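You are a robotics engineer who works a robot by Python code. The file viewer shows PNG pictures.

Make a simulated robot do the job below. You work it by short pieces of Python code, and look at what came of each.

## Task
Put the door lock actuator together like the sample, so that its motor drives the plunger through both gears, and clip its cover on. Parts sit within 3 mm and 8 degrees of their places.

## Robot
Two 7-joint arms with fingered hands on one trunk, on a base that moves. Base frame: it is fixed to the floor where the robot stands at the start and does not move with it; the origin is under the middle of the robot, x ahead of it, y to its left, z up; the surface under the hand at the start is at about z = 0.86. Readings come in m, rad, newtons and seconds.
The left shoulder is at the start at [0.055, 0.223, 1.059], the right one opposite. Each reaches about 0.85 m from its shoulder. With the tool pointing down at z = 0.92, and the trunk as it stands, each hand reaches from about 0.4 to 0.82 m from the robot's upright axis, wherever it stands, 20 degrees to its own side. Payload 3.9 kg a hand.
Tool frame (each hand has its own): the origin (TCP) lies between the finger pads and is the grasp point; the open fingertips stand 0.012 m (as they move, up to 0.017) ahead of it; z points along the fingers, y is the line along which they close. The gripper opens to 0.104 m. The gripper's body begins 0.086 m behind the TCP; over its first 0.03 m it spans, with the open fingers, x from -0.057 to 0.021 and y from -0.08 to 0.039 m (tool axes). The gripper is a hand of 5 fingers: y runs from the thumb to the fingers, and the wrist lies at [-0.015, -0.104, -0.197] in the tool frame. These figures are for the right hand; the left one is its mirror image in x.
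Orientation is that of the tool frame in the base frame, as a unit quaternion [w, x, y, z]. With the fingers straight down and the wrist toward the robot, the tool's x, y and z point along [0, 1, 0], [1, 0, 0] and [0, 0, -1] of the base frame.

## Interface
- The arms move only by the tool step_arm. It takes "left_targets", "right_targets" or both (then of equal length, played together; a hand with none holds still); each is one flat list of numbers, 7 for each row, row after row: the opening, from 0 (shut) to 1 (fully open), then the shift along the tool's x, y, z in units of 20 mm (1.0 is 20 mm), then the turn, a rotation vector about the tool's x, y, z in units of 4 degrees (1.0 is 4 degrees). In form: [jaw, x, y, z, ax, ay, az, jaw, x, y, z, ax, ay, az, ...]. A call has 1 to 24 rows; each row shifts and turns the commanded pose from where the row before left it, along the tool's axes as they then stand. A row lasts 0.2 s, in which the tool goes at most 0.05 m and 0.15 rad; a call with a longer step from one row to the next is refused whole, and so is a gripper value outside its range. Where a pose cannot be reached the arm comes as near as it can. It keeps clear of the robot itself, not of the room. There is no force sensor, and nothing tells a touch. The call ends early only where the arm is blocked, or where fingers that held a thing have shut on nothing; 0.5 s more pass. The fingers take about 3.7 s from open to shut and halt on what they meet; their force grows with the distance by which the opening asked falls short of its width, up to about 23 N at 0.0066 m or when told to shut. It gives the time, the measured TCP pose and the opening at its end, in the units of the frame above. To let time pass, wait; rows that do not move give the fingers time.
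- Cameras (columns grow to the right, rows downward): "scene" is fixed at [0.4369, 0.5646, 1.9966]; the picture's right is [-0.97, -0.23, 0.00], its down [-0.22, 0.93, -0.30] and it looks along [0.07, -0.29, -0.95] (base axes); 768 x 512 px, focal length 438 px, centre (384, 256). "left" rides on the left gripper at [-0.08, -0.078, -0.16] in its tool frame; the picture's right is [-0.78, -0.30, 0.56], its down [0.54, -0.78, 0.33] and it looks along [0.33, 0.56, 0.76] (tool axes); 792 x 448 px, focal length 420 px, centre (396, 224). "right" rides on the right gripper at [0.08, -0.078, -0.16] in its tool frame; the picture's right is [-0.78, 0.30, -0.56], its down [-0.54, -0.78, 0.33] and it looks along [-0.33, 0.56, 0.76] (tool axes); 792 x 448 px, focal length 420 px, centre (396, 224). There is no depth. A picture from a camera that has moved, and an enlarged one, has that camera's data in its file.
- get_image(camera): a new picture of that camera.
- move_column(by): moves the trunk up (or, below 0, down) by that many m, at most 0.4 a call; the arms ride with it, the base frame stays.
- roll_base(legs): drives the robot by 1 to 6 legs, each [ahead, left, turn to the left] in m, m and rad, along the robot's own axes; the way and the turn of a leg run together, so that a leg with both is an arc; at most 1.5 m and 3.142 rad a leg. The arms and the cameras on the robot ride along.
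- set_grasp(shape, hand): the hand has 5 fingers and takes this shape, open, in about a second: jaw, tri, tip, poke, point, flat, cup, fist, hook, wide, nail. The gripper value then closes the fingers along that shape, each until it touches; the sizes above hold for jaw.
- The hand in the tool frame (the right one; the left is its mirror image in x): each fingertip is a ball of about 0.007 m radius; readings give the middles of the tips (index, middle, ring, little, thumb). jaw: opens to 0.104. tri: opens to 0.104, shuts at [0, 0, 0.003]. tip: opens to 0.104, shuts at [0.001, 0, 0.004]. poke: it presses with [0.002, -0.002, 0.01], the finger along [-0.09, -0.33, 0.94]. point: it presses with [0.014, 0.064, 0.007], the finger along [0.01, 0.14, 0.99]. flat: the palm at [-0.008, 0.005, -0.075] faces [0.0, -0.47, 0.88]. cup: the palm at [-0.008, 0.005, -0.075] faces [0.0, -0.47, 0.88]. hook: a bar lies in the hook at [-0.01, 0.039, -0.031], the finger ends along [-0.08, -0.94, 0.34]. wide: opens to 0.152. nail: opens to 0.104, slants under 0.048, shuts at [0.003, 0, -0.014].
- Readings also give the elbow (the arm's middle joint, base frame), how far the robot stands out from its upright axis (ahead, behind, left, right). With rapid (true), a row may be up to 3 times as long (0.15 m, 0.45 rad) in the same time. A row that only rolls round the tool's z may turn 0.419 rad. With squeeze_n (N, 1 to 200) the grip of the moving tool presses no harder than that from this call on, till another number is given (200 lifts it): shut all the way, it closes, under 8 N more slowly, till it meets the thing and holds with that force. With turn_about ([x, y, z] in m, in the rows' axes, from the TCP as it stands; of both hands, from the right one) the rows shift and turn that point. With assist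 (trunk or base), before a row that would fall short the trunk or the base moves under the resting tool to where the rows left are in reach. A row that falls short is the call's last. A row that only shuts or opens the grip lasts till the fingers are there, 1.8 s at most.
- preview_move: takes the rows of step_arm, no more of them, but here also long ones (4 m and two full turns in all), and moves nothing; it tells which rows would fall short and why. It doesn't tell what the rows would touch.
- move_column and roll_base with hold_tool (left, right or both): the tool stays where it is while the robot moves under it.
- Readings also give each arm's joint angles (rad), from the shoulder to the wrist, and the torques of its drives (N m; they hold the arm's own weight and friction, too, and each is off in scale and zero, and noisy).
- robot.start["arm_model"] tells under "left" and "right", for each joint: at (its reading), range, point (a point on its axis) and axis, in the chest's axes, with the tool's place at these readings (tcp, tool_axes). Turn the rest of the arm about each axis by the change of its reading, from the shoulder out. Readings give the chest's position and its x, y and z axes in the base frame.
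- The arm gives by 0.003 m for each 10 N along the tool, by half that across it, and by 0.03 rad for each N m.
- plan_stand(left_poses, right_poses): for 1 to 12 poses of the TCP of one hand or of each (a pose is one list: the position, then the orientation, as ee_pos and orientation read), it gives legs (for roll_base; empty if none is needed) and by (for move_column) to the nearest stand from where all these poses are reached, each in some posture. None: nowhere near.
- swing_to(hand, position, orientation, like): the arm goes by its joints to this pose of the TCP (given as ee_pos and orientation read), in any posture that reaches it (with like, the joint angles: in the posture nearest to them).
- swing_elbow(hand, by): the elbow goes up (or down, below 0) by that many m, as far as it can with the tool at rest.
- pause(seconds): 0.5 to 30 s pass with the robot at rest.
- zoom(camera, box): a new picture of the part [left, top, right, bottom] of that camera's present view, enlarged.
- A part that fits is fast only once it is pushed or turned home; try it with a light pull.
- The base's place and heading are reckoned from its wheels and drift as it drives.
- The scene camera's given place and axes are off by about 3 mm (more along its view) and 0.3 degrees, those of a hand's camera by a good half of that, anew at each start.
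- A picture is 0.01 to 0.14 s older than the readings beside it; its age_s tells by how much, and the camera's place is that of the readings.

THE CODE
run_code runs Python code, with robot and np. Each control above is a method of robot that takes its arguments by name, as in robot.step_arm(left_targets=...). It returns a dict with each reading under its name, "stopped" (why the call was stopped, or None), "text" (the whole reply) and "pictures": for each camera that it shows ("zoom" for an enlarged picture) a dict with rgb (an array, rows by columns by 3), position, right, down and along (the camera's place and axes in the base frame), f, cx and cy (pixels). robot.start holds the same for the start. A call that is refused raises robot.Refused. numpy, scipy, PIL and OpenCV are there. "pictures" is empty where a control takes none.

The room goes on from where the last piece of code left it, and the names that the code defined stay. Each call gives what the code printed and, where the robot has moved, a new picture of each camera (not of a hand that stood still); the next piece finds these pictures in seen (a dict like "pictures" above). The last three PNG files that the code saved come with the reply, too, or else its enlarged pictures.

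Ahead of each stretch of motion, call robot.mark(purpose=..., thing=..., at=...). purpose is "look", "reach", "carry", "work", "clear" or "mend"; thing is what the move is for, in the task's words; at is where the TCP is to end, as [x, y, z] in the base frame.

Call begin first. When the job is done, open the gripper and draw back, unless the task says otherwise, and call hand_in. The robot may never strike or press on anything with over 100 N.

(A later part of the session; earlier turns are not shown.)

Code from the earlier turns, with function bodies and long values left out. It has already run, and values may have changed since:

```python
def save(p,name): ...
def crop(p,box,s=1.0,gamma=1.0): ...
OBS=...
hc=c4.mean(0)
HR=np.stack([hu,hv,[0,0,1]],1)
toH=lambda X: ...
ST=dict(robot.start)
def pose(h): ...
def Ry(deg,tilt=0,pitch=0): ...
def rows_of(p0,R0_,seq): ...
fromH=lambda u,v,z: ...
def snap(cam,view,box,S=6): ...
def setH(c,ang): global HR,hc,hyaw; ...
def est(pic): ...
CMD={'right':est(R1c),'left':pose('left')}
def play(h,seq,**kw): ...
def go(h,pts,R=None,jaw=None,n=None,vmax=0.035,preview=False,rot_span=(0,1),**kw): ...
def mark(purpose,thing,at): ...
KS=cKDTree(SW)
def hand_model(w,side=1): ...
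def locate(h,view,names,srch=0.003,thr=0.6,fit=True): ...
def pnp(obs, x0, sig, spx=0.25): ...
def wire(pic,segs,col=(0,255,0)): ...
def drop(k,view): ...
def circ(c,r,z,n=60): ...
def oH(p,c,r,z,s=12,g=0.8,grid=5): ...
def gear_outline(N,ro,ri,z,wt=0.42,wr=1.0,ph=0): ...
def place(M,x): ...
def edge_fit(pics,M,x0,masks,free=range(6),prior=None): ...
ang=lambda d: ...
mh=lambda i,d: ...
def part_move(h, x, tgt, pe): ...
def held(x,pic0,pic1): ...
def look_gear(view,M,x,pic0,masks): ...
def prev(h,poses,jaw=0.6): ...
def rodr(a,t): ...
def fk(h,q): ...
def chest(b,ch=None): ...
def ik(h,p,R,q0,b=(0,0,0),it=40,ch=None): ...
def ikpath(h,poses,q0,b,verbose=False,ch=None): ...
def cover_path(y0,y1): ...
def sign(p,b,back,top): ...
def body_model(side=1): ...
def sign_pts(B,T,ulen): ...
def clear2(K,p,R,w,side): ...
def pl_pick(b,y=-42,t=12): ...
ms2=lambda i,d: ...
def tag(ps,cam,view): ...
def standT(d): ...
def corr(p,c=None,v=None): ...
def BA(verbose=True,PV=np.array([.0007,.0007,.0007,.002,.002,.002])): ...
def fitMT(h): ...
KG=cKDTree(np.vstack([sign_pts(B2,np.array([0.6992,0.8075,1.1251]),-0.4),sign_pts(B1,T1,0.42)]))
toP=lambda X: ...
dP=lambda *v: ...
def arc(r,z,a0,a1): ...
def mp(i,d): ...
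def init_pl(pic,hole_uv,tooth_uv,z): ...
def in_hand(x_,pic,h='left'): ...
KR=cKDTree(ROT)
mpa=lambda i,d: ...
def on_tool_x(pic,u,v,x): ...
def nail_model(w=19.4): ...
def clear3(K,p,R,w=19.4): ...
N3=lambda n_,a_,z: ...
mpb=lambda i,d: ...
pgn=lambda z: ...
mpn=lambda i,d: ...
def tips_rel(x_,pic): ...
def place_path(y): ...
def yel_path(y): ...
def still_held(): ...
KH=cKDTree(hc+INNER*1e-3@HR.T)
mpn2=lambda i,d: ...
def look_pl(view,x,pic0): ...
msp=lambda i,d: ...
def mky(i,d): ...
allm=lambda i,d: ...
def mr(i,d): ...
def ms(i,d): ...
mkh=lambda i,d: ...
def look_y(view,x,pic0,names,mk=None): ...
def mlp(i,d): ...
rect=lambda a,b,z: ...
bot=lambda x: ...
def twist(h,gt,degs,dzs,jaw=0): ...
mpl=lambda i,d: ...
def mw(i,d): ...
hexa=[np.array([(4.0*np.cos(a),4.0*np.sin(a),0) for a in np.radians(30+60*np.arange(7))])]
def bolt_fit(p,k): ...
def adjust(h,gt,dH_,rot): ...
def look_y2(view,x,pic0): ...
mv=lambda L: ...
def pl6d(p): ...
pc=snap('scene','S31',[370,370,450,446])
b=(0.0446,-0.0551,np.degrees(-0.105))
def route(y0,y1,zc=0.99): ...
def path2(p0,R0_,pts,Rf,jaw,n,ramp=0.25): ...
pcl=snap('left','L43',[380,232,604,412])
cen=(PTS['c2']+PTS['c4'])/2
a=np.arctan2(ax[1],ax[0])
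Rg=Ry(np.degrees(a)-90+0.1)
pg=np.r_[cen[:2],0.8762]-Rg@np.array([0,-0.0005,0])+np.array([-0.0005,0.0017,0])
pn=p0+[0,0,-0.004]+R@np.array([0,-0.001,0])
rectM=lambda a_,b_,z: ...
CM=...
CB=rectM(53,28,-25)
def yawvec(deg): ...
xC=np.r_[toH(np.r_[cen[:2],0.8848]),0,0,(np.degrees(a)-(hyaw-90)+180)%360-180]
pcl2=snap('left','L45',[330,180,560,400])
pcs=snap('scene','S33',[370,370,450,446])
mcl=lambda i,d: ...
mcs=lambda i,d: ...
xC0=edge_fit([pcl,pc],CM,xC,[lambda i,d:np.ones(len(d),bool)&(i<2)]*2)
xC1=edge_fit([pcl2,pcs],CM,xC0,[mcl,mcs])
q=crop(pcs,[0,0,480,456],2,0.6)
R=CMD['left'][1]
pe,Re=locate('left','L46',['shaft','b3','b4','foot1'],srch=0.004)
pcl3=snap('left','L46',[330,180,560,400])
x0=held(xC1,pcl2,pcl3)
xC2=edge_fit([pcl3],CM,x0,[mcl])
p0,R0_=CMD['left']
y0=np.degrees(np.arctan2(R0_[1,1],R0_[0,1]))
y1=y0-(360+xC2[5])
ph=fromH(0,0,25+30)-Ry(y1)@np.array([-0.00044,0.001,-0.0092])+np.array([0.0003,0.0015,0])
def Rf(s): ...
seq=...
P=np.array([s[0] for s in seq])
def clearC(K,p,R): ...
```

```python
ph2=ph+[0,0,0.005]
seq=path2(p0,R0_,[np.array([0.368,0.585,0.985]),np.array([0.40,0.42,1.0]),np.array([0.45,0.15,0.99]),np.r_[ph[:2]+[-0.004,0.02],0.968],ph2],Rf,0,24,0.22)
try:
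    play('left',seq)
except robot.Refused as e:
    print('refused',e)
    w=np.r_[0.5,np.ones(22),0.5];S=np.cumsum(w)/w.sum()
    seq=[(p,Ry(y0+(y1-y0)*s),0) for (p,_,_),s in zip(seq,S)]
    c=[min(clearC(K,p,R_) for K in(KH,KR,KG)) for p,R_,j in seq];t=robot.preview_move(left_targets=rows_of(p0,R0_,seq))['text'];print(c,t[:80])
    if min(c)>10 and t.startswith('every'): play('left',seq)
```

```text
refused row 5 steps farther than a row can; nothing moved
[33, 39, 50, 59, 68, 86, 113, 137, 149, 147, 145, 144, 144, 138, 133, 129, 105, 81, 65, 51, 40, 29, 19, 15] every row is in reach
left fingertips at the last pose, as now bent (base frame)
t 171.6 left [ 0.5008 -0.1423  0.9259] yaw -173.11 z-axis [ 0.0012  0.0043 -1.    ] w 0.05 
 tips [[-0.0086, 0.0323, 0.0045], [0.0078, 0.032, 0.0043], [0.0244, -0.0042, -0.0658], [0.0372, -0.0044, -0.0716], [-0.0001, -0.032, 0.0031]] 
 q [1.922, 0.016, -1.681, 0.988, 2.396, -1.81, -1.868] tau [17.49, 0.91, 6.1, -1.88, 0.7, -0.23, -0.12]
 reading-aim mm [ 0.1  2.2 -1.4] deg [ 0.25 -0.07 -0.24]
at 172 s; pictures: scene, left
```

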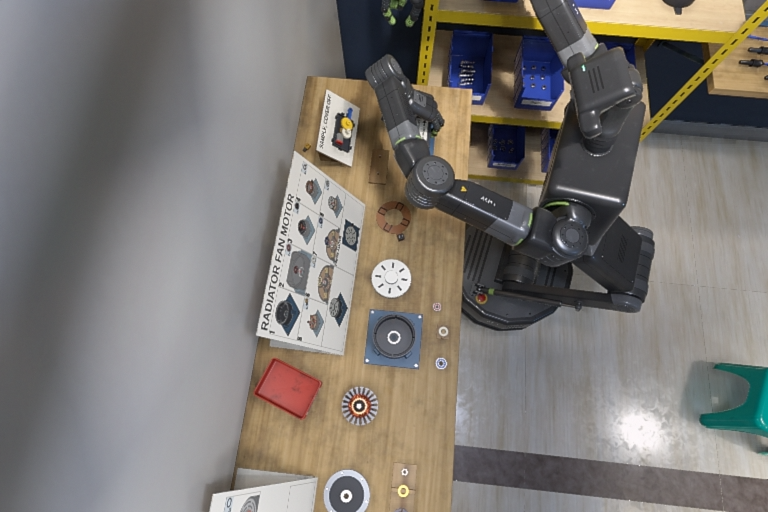

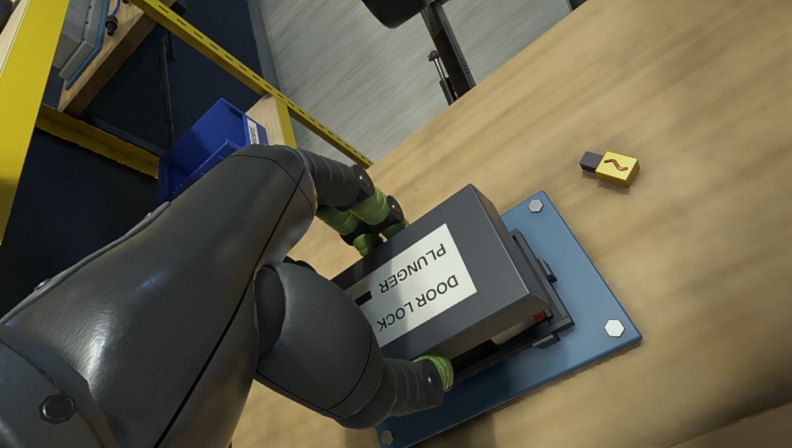

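```python
BL=['boltFL','boltNL','boltFR','hFL']
def look_c(view,x,pic0):
    pe,Re=locate('left',view,BL,srch=0.004,thr=0.5)
    a_=snap('left',view,[330,160,640,448]);b_=snap('scene','S'+view,[385,95,455,175]);x0=held(x,pic0,a_);print('pred',x0.round(2))
    x1=edge_fit([a_],CM,x0,[mcl]);print('cover in tool',Re.T@(fromH(*x1[:3])-pe)*1e3)
    q=crop(a_,[0,0,1860,1728],0.7,0.6);wire(q,place([CM[0],CB],x1)+[rect(53,28,0)]);save(q,'a.png')
    q=crop(b_,[0,0,420,480],2.2,0.55);save(q,'b.png');wire(q,place(CM+[CB],x1)+[rect(53,28,0)]);save(q,'c.png')
    return x1,a_,b_,pe,Re
xC3,pc3,sc3,pe,Re=look_c('L47',xC2,pcl3)
```

```text
[('boltFL', 0.91, (0.0, 0.5)), ('boltNL', 0.83, (-0.42, 0.58)), ('hFL', 0.75, (2.42, 1.83))]
H [ 0.4995 -0.1456  0.8765] 7.207468379587311
  resid hFL L47 [-14.7 -11.5]
mount [-0.0792 -0.0767 -0.1596]
est [ 0.4993 -0.1457  0.9256] H [ 0.1134 -0.2508 49.1601] est-aim [-1.4 -1.2 -1.7] est-reading [-1.5 -3.4 -0.3] rot [ 0.34 -0.02 -0.11]
tips H [array([ -8.6, -32.5,  44.7]), array([ 0.1, 31.8, 46.1])]
pred [ 0.1  -1.46 58.01  0.13  1.1  -0.17]
fit [ 0.09 -1.46 58.01  0.14  1.09 -0.19] 1.091
cover in tool [-0.075   1.1969 -8.851 ]
at 172 s; pictures: a.png, b.png, c.png
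```

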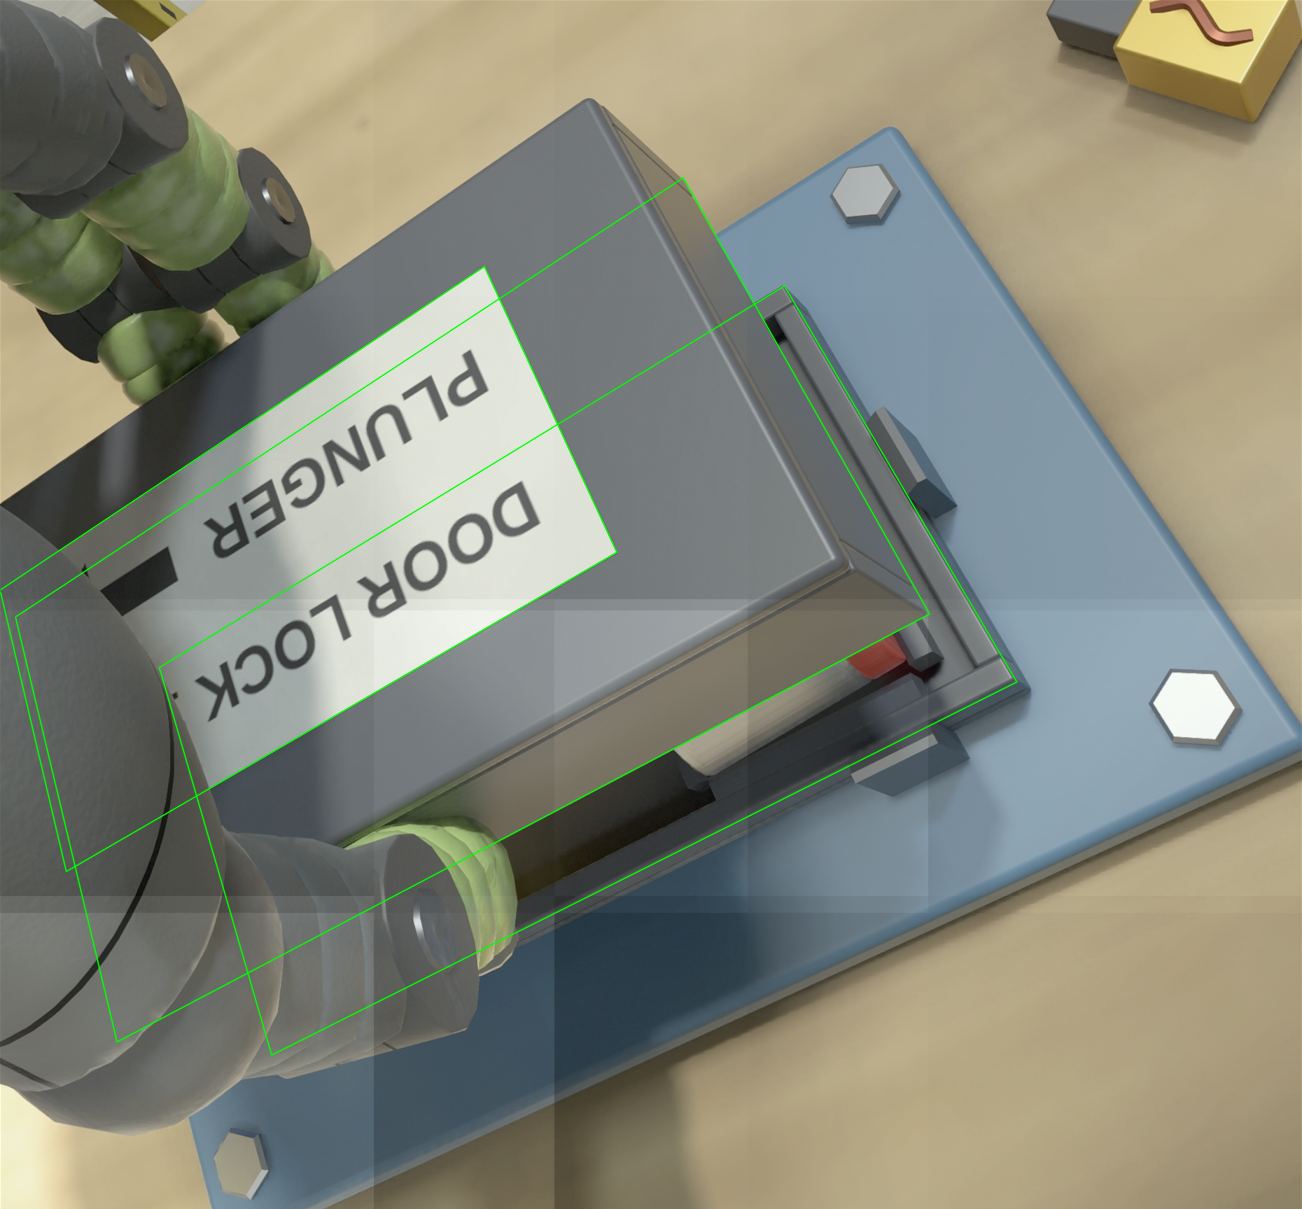

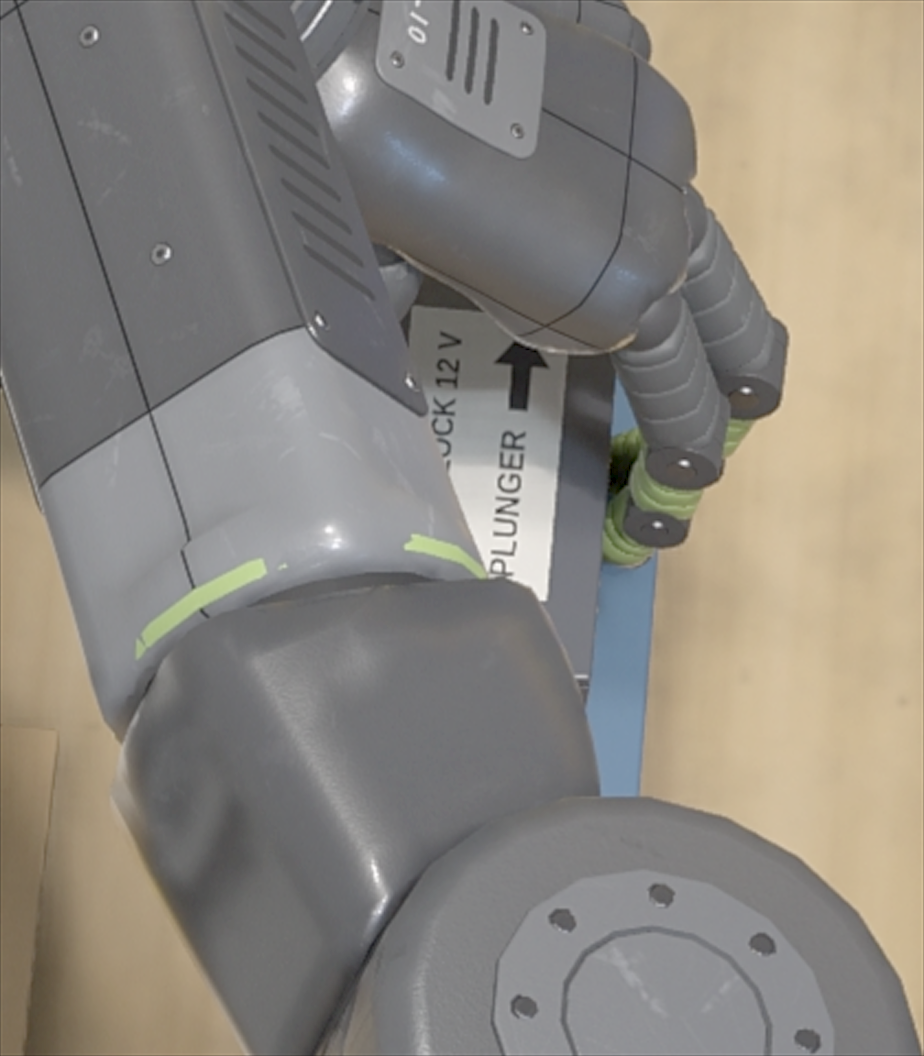

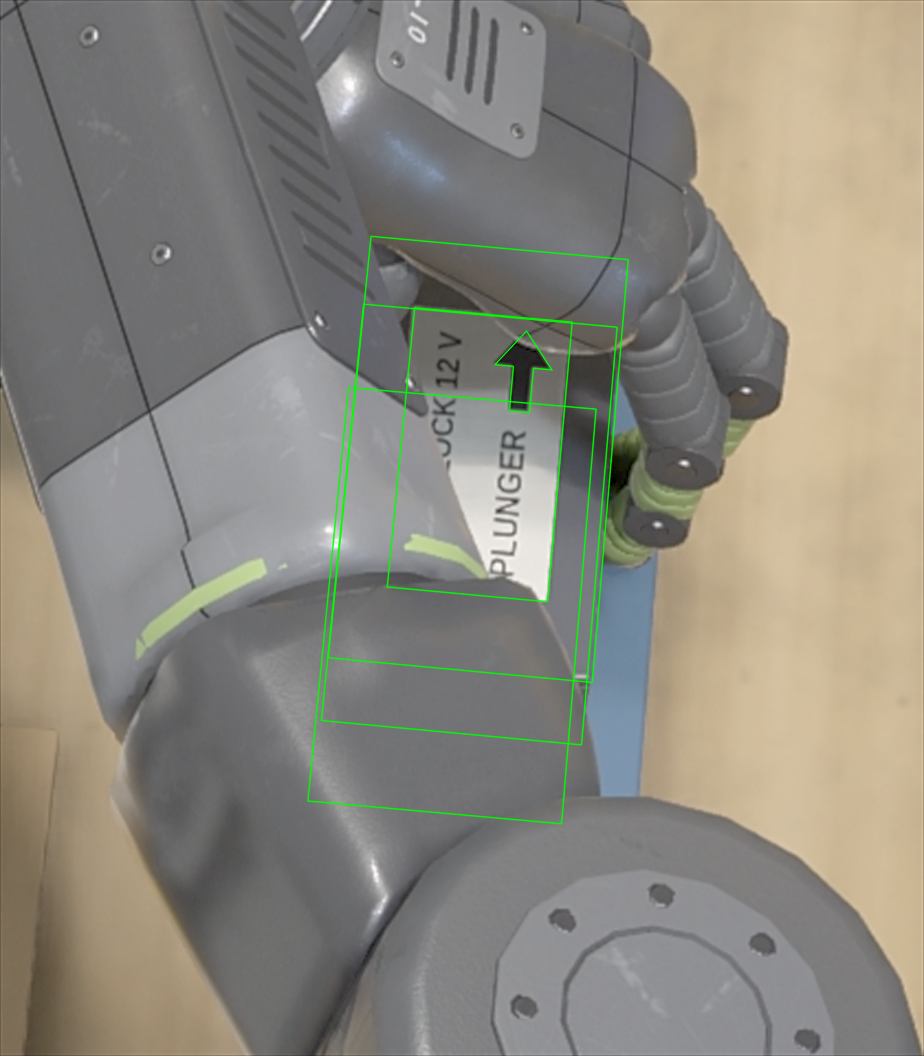

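```python
OBS['hFL']=[o for o in OBS['hFL'] if o[0]['view']!='L47'];BA(False);BL=['boltFL','boltNL','boltFR']
mcs2=lambda i,d:((d[:,1]<-16)|((d[:,0]>34)&(d[:,1]>3))) if i==0 else ((d[:,0]<27) if i==1 else np.zeros(len(d),bool))
xC3=edge_fit([pc3,sc3],CM,xC3,[mcl,mcs2])
HM=[hexa[0]+[su*67,sv_*37,-7] for su,sv_ in((-1,1),(-1,-1),(1,1))]
xH=edge_fit([pc3],HM,np.zeros(6),[allm],free=[0,1,2,5])
pe,Re=est(pc3)
pn,Rn=part_move('left',xC3,np.array([xH[0]*0.5,xH[1]*0.5,25+7.5,0,0,xH[5]]),pe);print((pn-CMD['left'][0])*1e3)
p0=CMD['left'][0].copy()
go('left',[np.r_[pn[:2],p0[2]-0.006],pn],Rn,n=5,rot_span=(0,0.6))
xC4,pc4,sc4,pe,Re=look_c('L48',xC3,pc3)
xC4=edge_fit([pc4,sc4],CM,xC4,[mcl,mcs2]);xH=edge_fit([pc4],HM,np.zeros(6),[lambda i,d:np.ones(len(d),bool)&(i<2)],free=[0,1,2,5])
```

```text
H [ 0.4994 -0.1456  0.8765] 7.204803429276012
fit [ 0.14 -1.11 57.8  -0.19  0.97 -0.06] 2.02
fit [-0.1   0.23  0.4   0.    0.    0.12] 0.963
[  1.2373   0.2099 -25.2912]
t 172.9 left [ 0.5017 -0.1441  0.8999] yaw -173.03 z-axis [ 0.002  -0.0098 -1.    ] w 0.0499 
 tips [[-0.0086, 0.0315, 0.0038], [0.0089, 0.0331, 0.0042], [0.0244, -0.0042, -0.0658], [0.0372, -0.0044, -0.0716], [-0.0001, -0.032, 0.0031]] 
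 q [1.874, 0.028, -1.682, 1.009, 2.36, -1.77, -1.885] tau [17.64, 0.37, 6.12, -1.91, 0.7, -0.23, -0.19]
 reading-aim mm [-0.2  0.2 -2.1] deg [ 0.38  0.19 -0.35]
[('boltFL', 0.94, (0.67, 0.58)), ('boltNL', 0.93, (0.58, 0.83)), ('boltFR', 0.75, (0.58, 0.58))]
H [ 0.4995 -0.1456  0.8764] 7.20820678274265
mount [-0.0792 -0.0768 -0.1595]
est [ 0.5009 -0.1458  0.9001] H [ 0.4412  1.3411 23.6863] est-aim [-1.  -1.6 -1.9] est-reading [-0.8 -1.7  0.2] rot [ 0.43  0.16 -0.25]
tips H [array([ -8.2, -30.1,  19.8]), array([ 0.4, 33.3, 20.6])]
pred [ 0.43  0.04 32.17 -0.14  0.09 -0.1 ]
fit [ 0.2   0.28 32.47  0.01 -0.17 -0.18] 1.066
cover in tool [-0.1622  1.049  -8.7899]
fit [ 0.25  0.24 32.4  -0.07 -0.31 -0.11] 1.962
fit [-0.11 -0.08 -0.24  0.    0.    0.04] 1.068
at 173 s; pictures: scene, left, a.png, b.png, c.png
```

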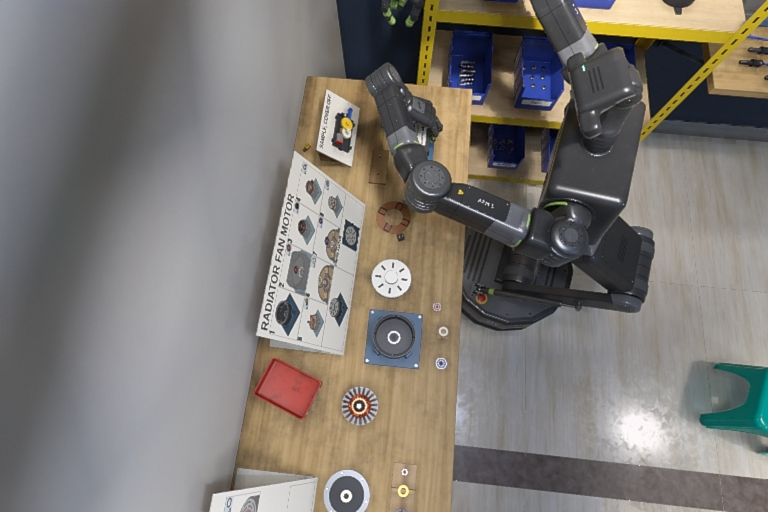

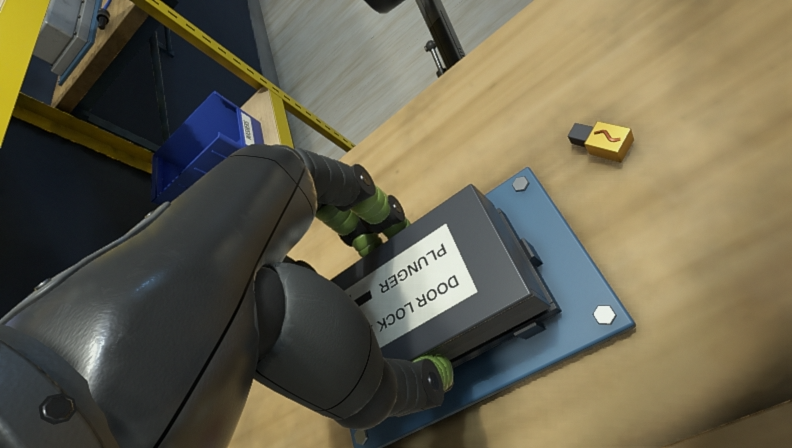

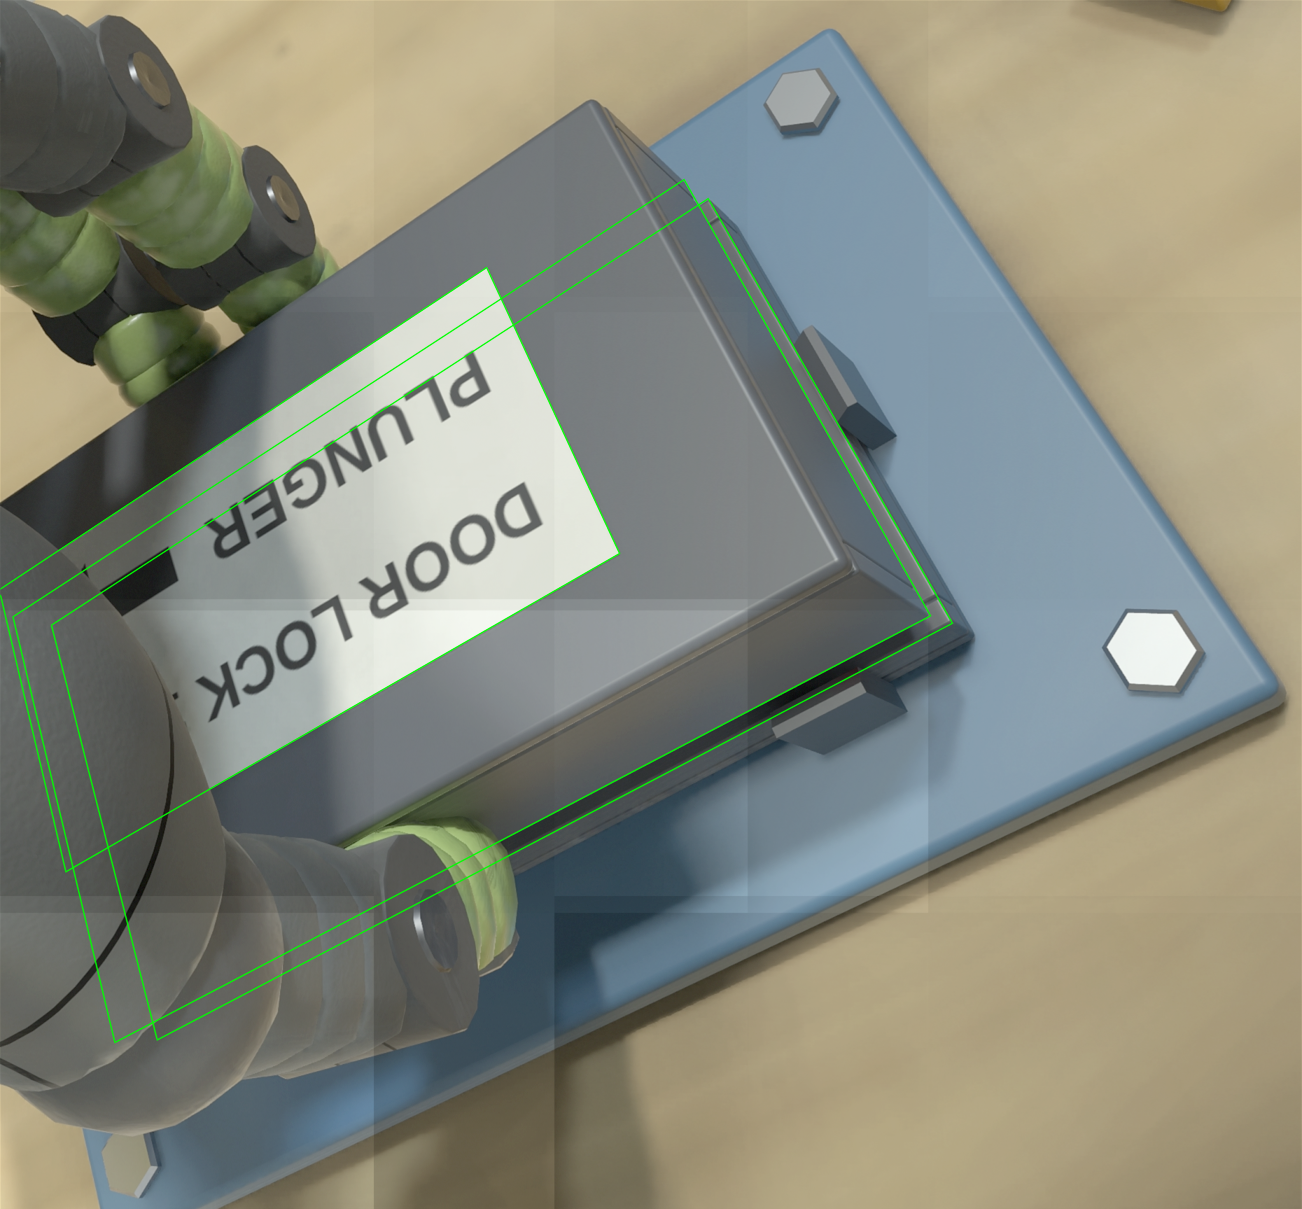

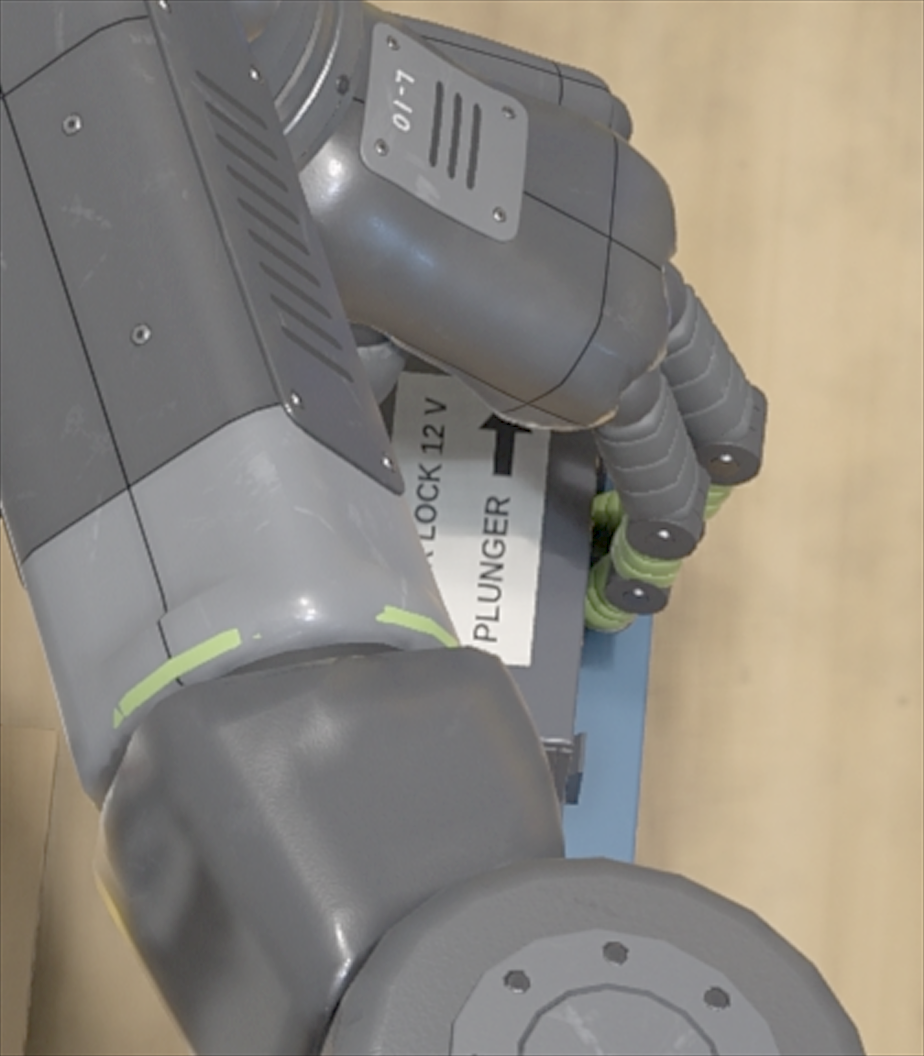

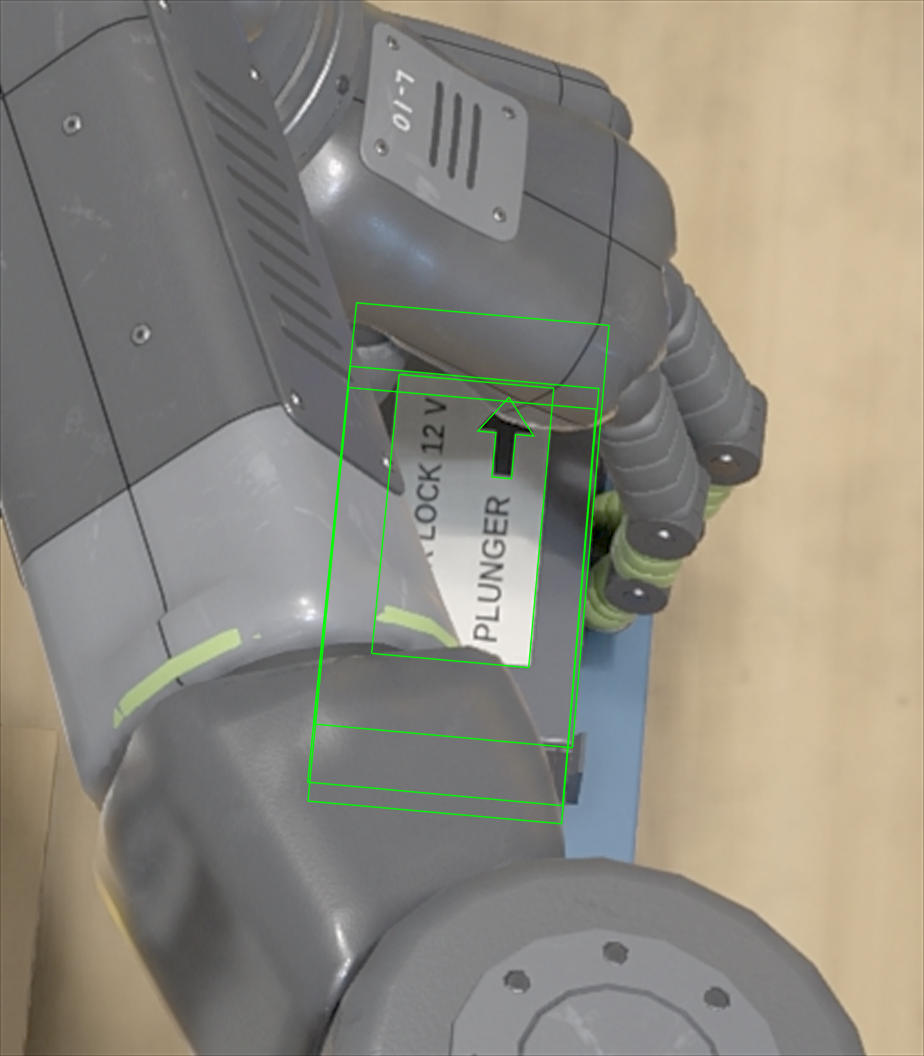

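```python
tau0=np.array(ST['left_joint torques'])
def force(h,tau0):
    q=np.array(ST[h+'_joint angles']);pp,RR,Jp,A=fk(h,q);J=np.cross(A,pp-Jp)
    F=np.linalg.lstsq(J,np.array(ST[h+'_joint torques'])-tau0,rcond=None)[0];return (HR.T@chest(b)[1]@F).round(1)
p0=CMD['left'][0].copy();R=CMD['left'][1]
mv([(-0.2,-0.15,-2),(-0.3,-0.25,-4.5),(-0.3,-0.25,-6.5),(-0.3,-0.25,-8.2),(-0.3,-0.25,-9.5)])
print('force',force('left',tau0))
xC5,pc5,sc5,pe,Re=look_c('L49',xC4,pc4)
xC5=edge_fit([pc5,sc5],CM,xC5,[mcl,mcs2])
save(crop(pc5,[0,0,1860,1728],0.7,0.6),'a.png')
```

```text
t 174.0 left [ 0.5009 -0.143   0.8932] yaw -173.03 z-axis [ 0.002  -0.0098 -1.    ] w 0.0499 
 tips [[-0.0086, 0.0315, 0.0038], [0.0089, 0.0331, 0.0042], [0.0244, -0.0042, -0.0658], [0.0372, -0.0044, -0.0716], [-0.0001, -0.032, 0.0031]] 
 q [1.876, 0.03, -1.71, 1.016, 2.374, -1.751, -1.897] tau [16.0, -0.27, 5.48, -2.0, 0.32, -0.13, -0.27]
 reading-aim mm [-0.7  1.   0.7] deg [ 0.38  0.19 -0.35]
force [ 1.1 -0.  -3.8]
[('boltFL', 0.94, (1.17, 0.58)), ('boltNL', 0.93, (1.08, 0.75)), ('boltFR', 0.85, (1.25, 0.92))]
H [ 0.4996 -0.1455  0.8764] 7.211854032364201
mount [-0.0792 -0.0767 -0.1595]
est [ 0.5007 -0.1455  0.8932] H [ 0.1325  1.0535 16.8598] est-aim [-0.9 -1.5  0.7] est-reading [-0.2 -2.5  0. ] rot [ 0.45  0.35 -0.19]
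tips H [array([ -8.5, -30.4,  13. ]), array([ 0.1, 33. , 13.7])]
pred [-0.04 -0.12 25.56 -0.27 -0.29 -0.06]
fit [-0.02 -0.07 25.83 -0.33  0.06 -0.11] 1.054
cover in tool [-0.0786  1.1413 -8.9662]
fit [ 0.05 -0.15 25.68 -0.44 -0.06 -0.06] 1.942
at 174 s; pictures: scene, left, b.png, c.png, a.png
```

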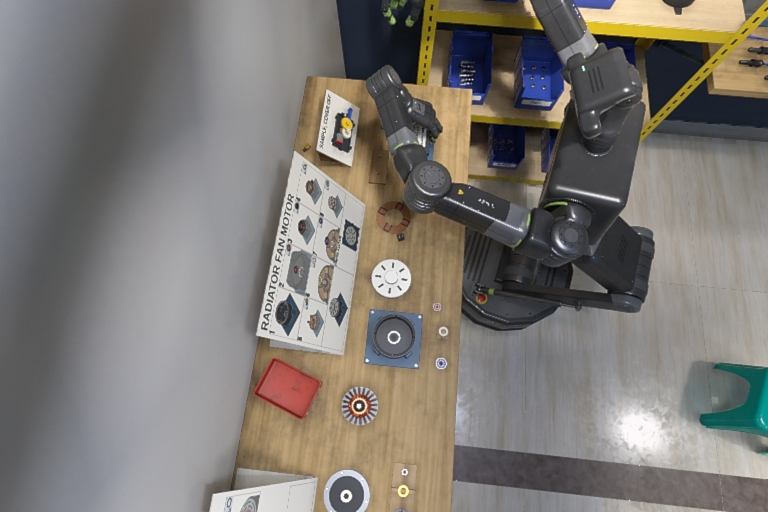

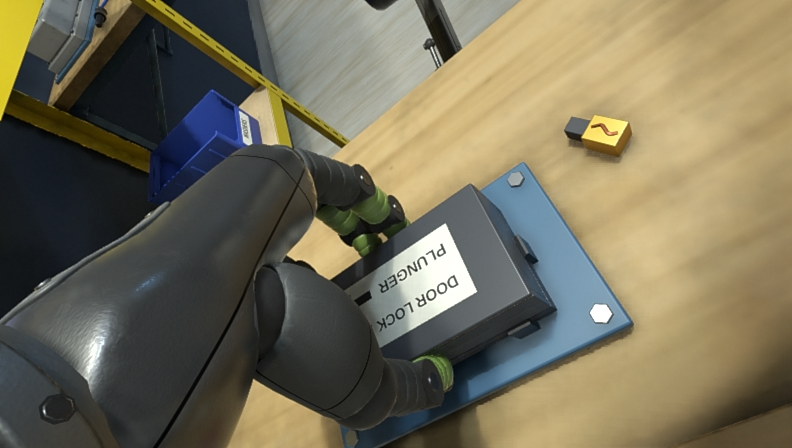

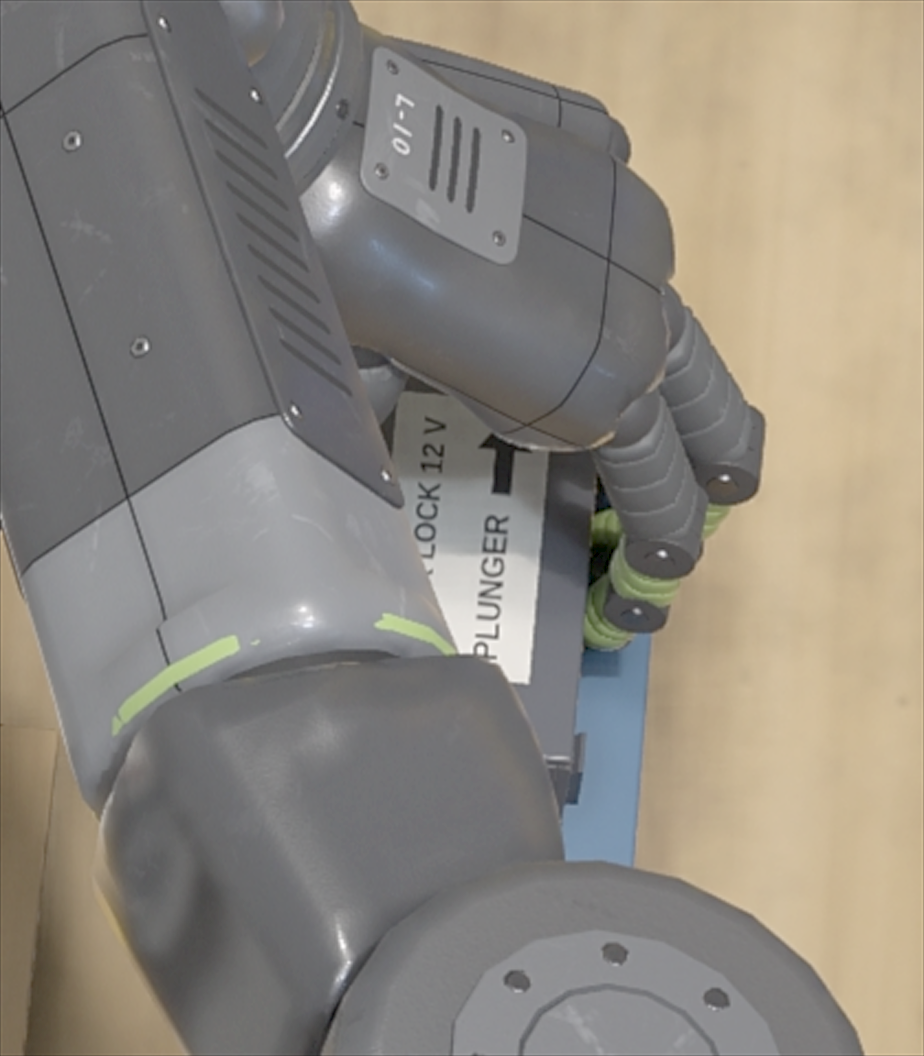

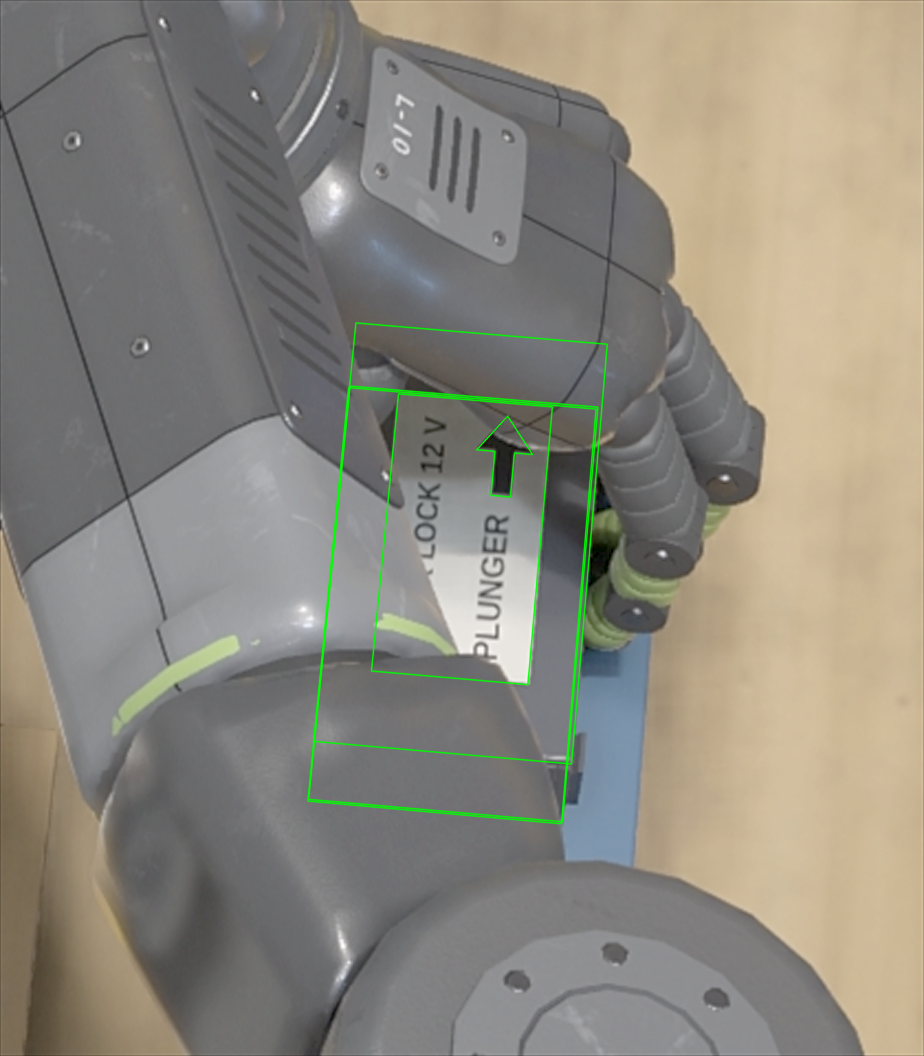

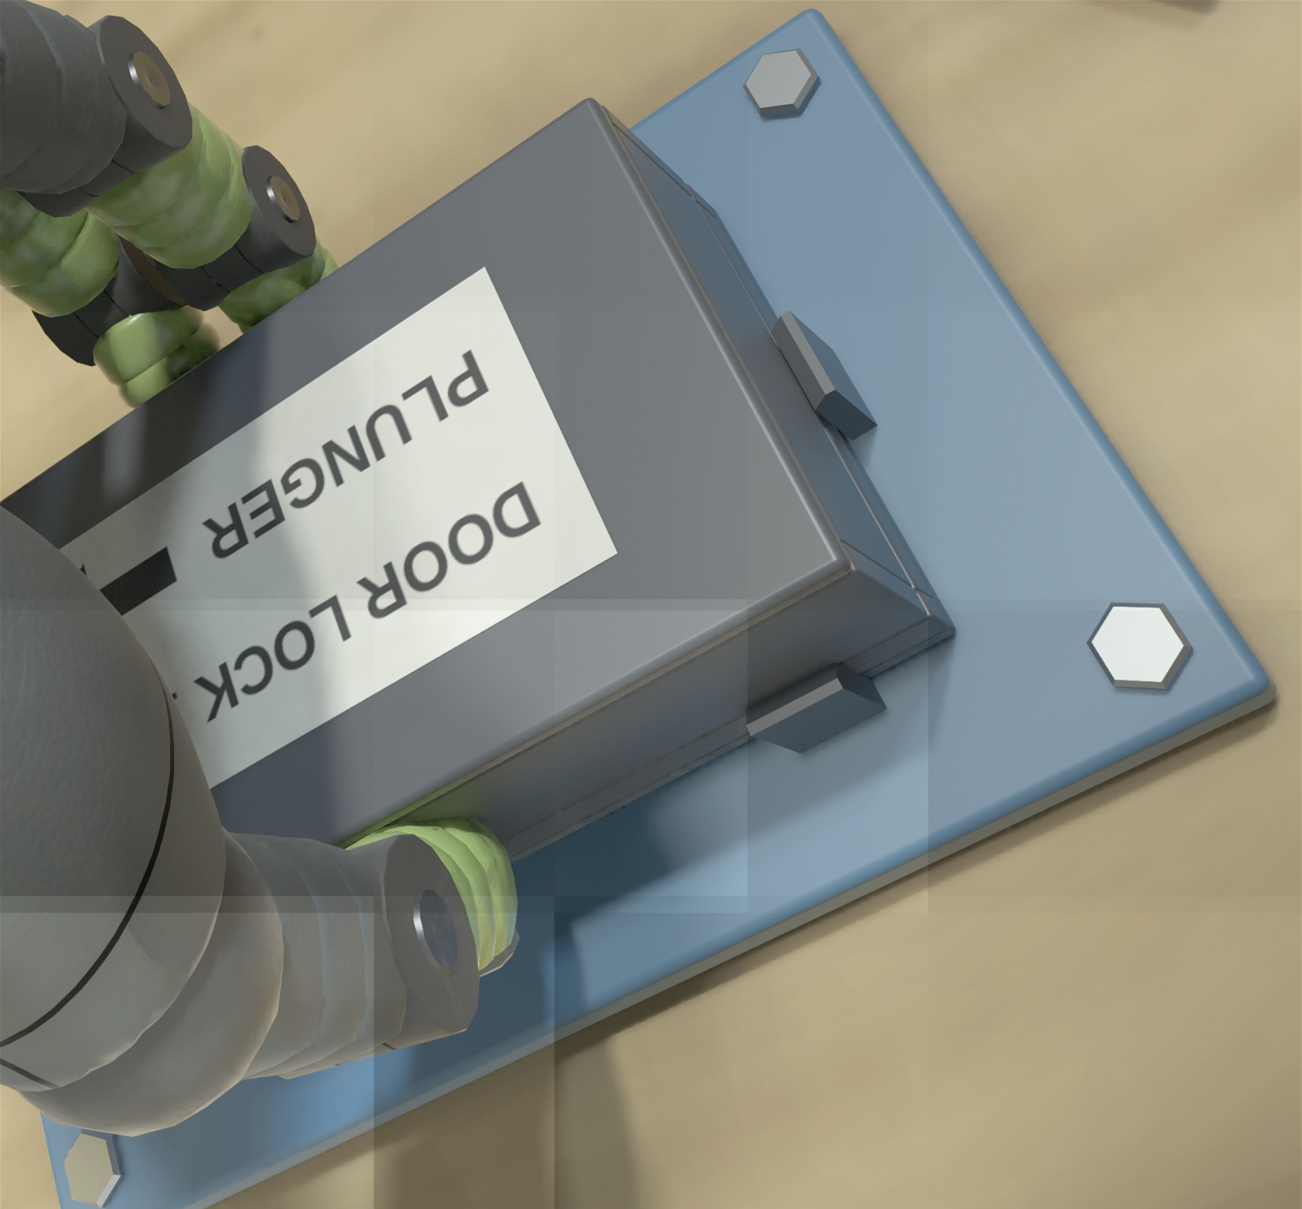

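```python
p0=CMD['left'][0].copy();R=CMD['left'][1];pseat=p0.copy()
mark('work','cover',pose('left')[0])
play('left',[(p0+[0,0,-z*1e-3],R,0) for z in (1,3,5.5,8,10,10,10)],squeeze_n=23)
print('force',force('left',tau0))
xC6,pc6,sc6,pe,Re=look_c('L50',xC5,pc5)
xC6=edge_fit([pc6,sc6],CM,xC6,[mcl,mcs2])
save(crop(pc6,[0,0,1860,1728],0.7,0.6),'a.png')
```

```text
t 175.4 left [ 0.5013 -0.1437  0.8901] yaw -173.03 z-axis [ 0.002  -0.0098 -1.    ] w 0.0478 
 tips [[-0.0073, 0.0329, 0.0046], [0.0094, 0.0326, 0.0029], [0.0244, -0.0042, -0.0658], [0.0372, -0.0044, -0.0716], [-0.0001, -0.032, 0.0031]] 
 q [1.868, 0.03, -1.705, 1.012, 2.365, -1.751, -1.902] tau [9.88, -0.56, 1.01, -1.5, -1.17, 0.83, -0.43]
 reading-aim mm [-0.3  0.3  7.6] deg [ 0.38  0.19 -0.35]
force [  1.5   1.1 -19.6]
[('boltFL', 0.94, (-0.17, 0.42)), ('boltNL', 0.93, (-0.08, 0.58))]
H [ 0.4996 -0.1455  0.8764] 7.212663865028944
mount [-0.0792 -0.0767 -0.1595]
est [ 0.5003 -0.1451  0.8908] H [-0.269   0.7103 14.4169] est-aim [-1.3 -1.1  8.2] est-reading [-1.  -1.4  0.7] rot [ 0.18  0.1  -0.21]
tips H [array([ -7.6, -32.2,   9.7]), array([-0.3, 32.7, 11.4])]
pred [-0.39 -0.49 23.25 -0.23 -0.36 -0.07]
fit [-0.09 -0.14 25.02 -0.31 -0.03 -0.13] 1.03
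cover in tool [  0.3225   0.8288 -10.6002]
fit [-0.04 -0.2  24.9  -0.39 -0.07 -0.12] 1.887
at 175 s; pictures: scene, b.png, c.png, a.png
```

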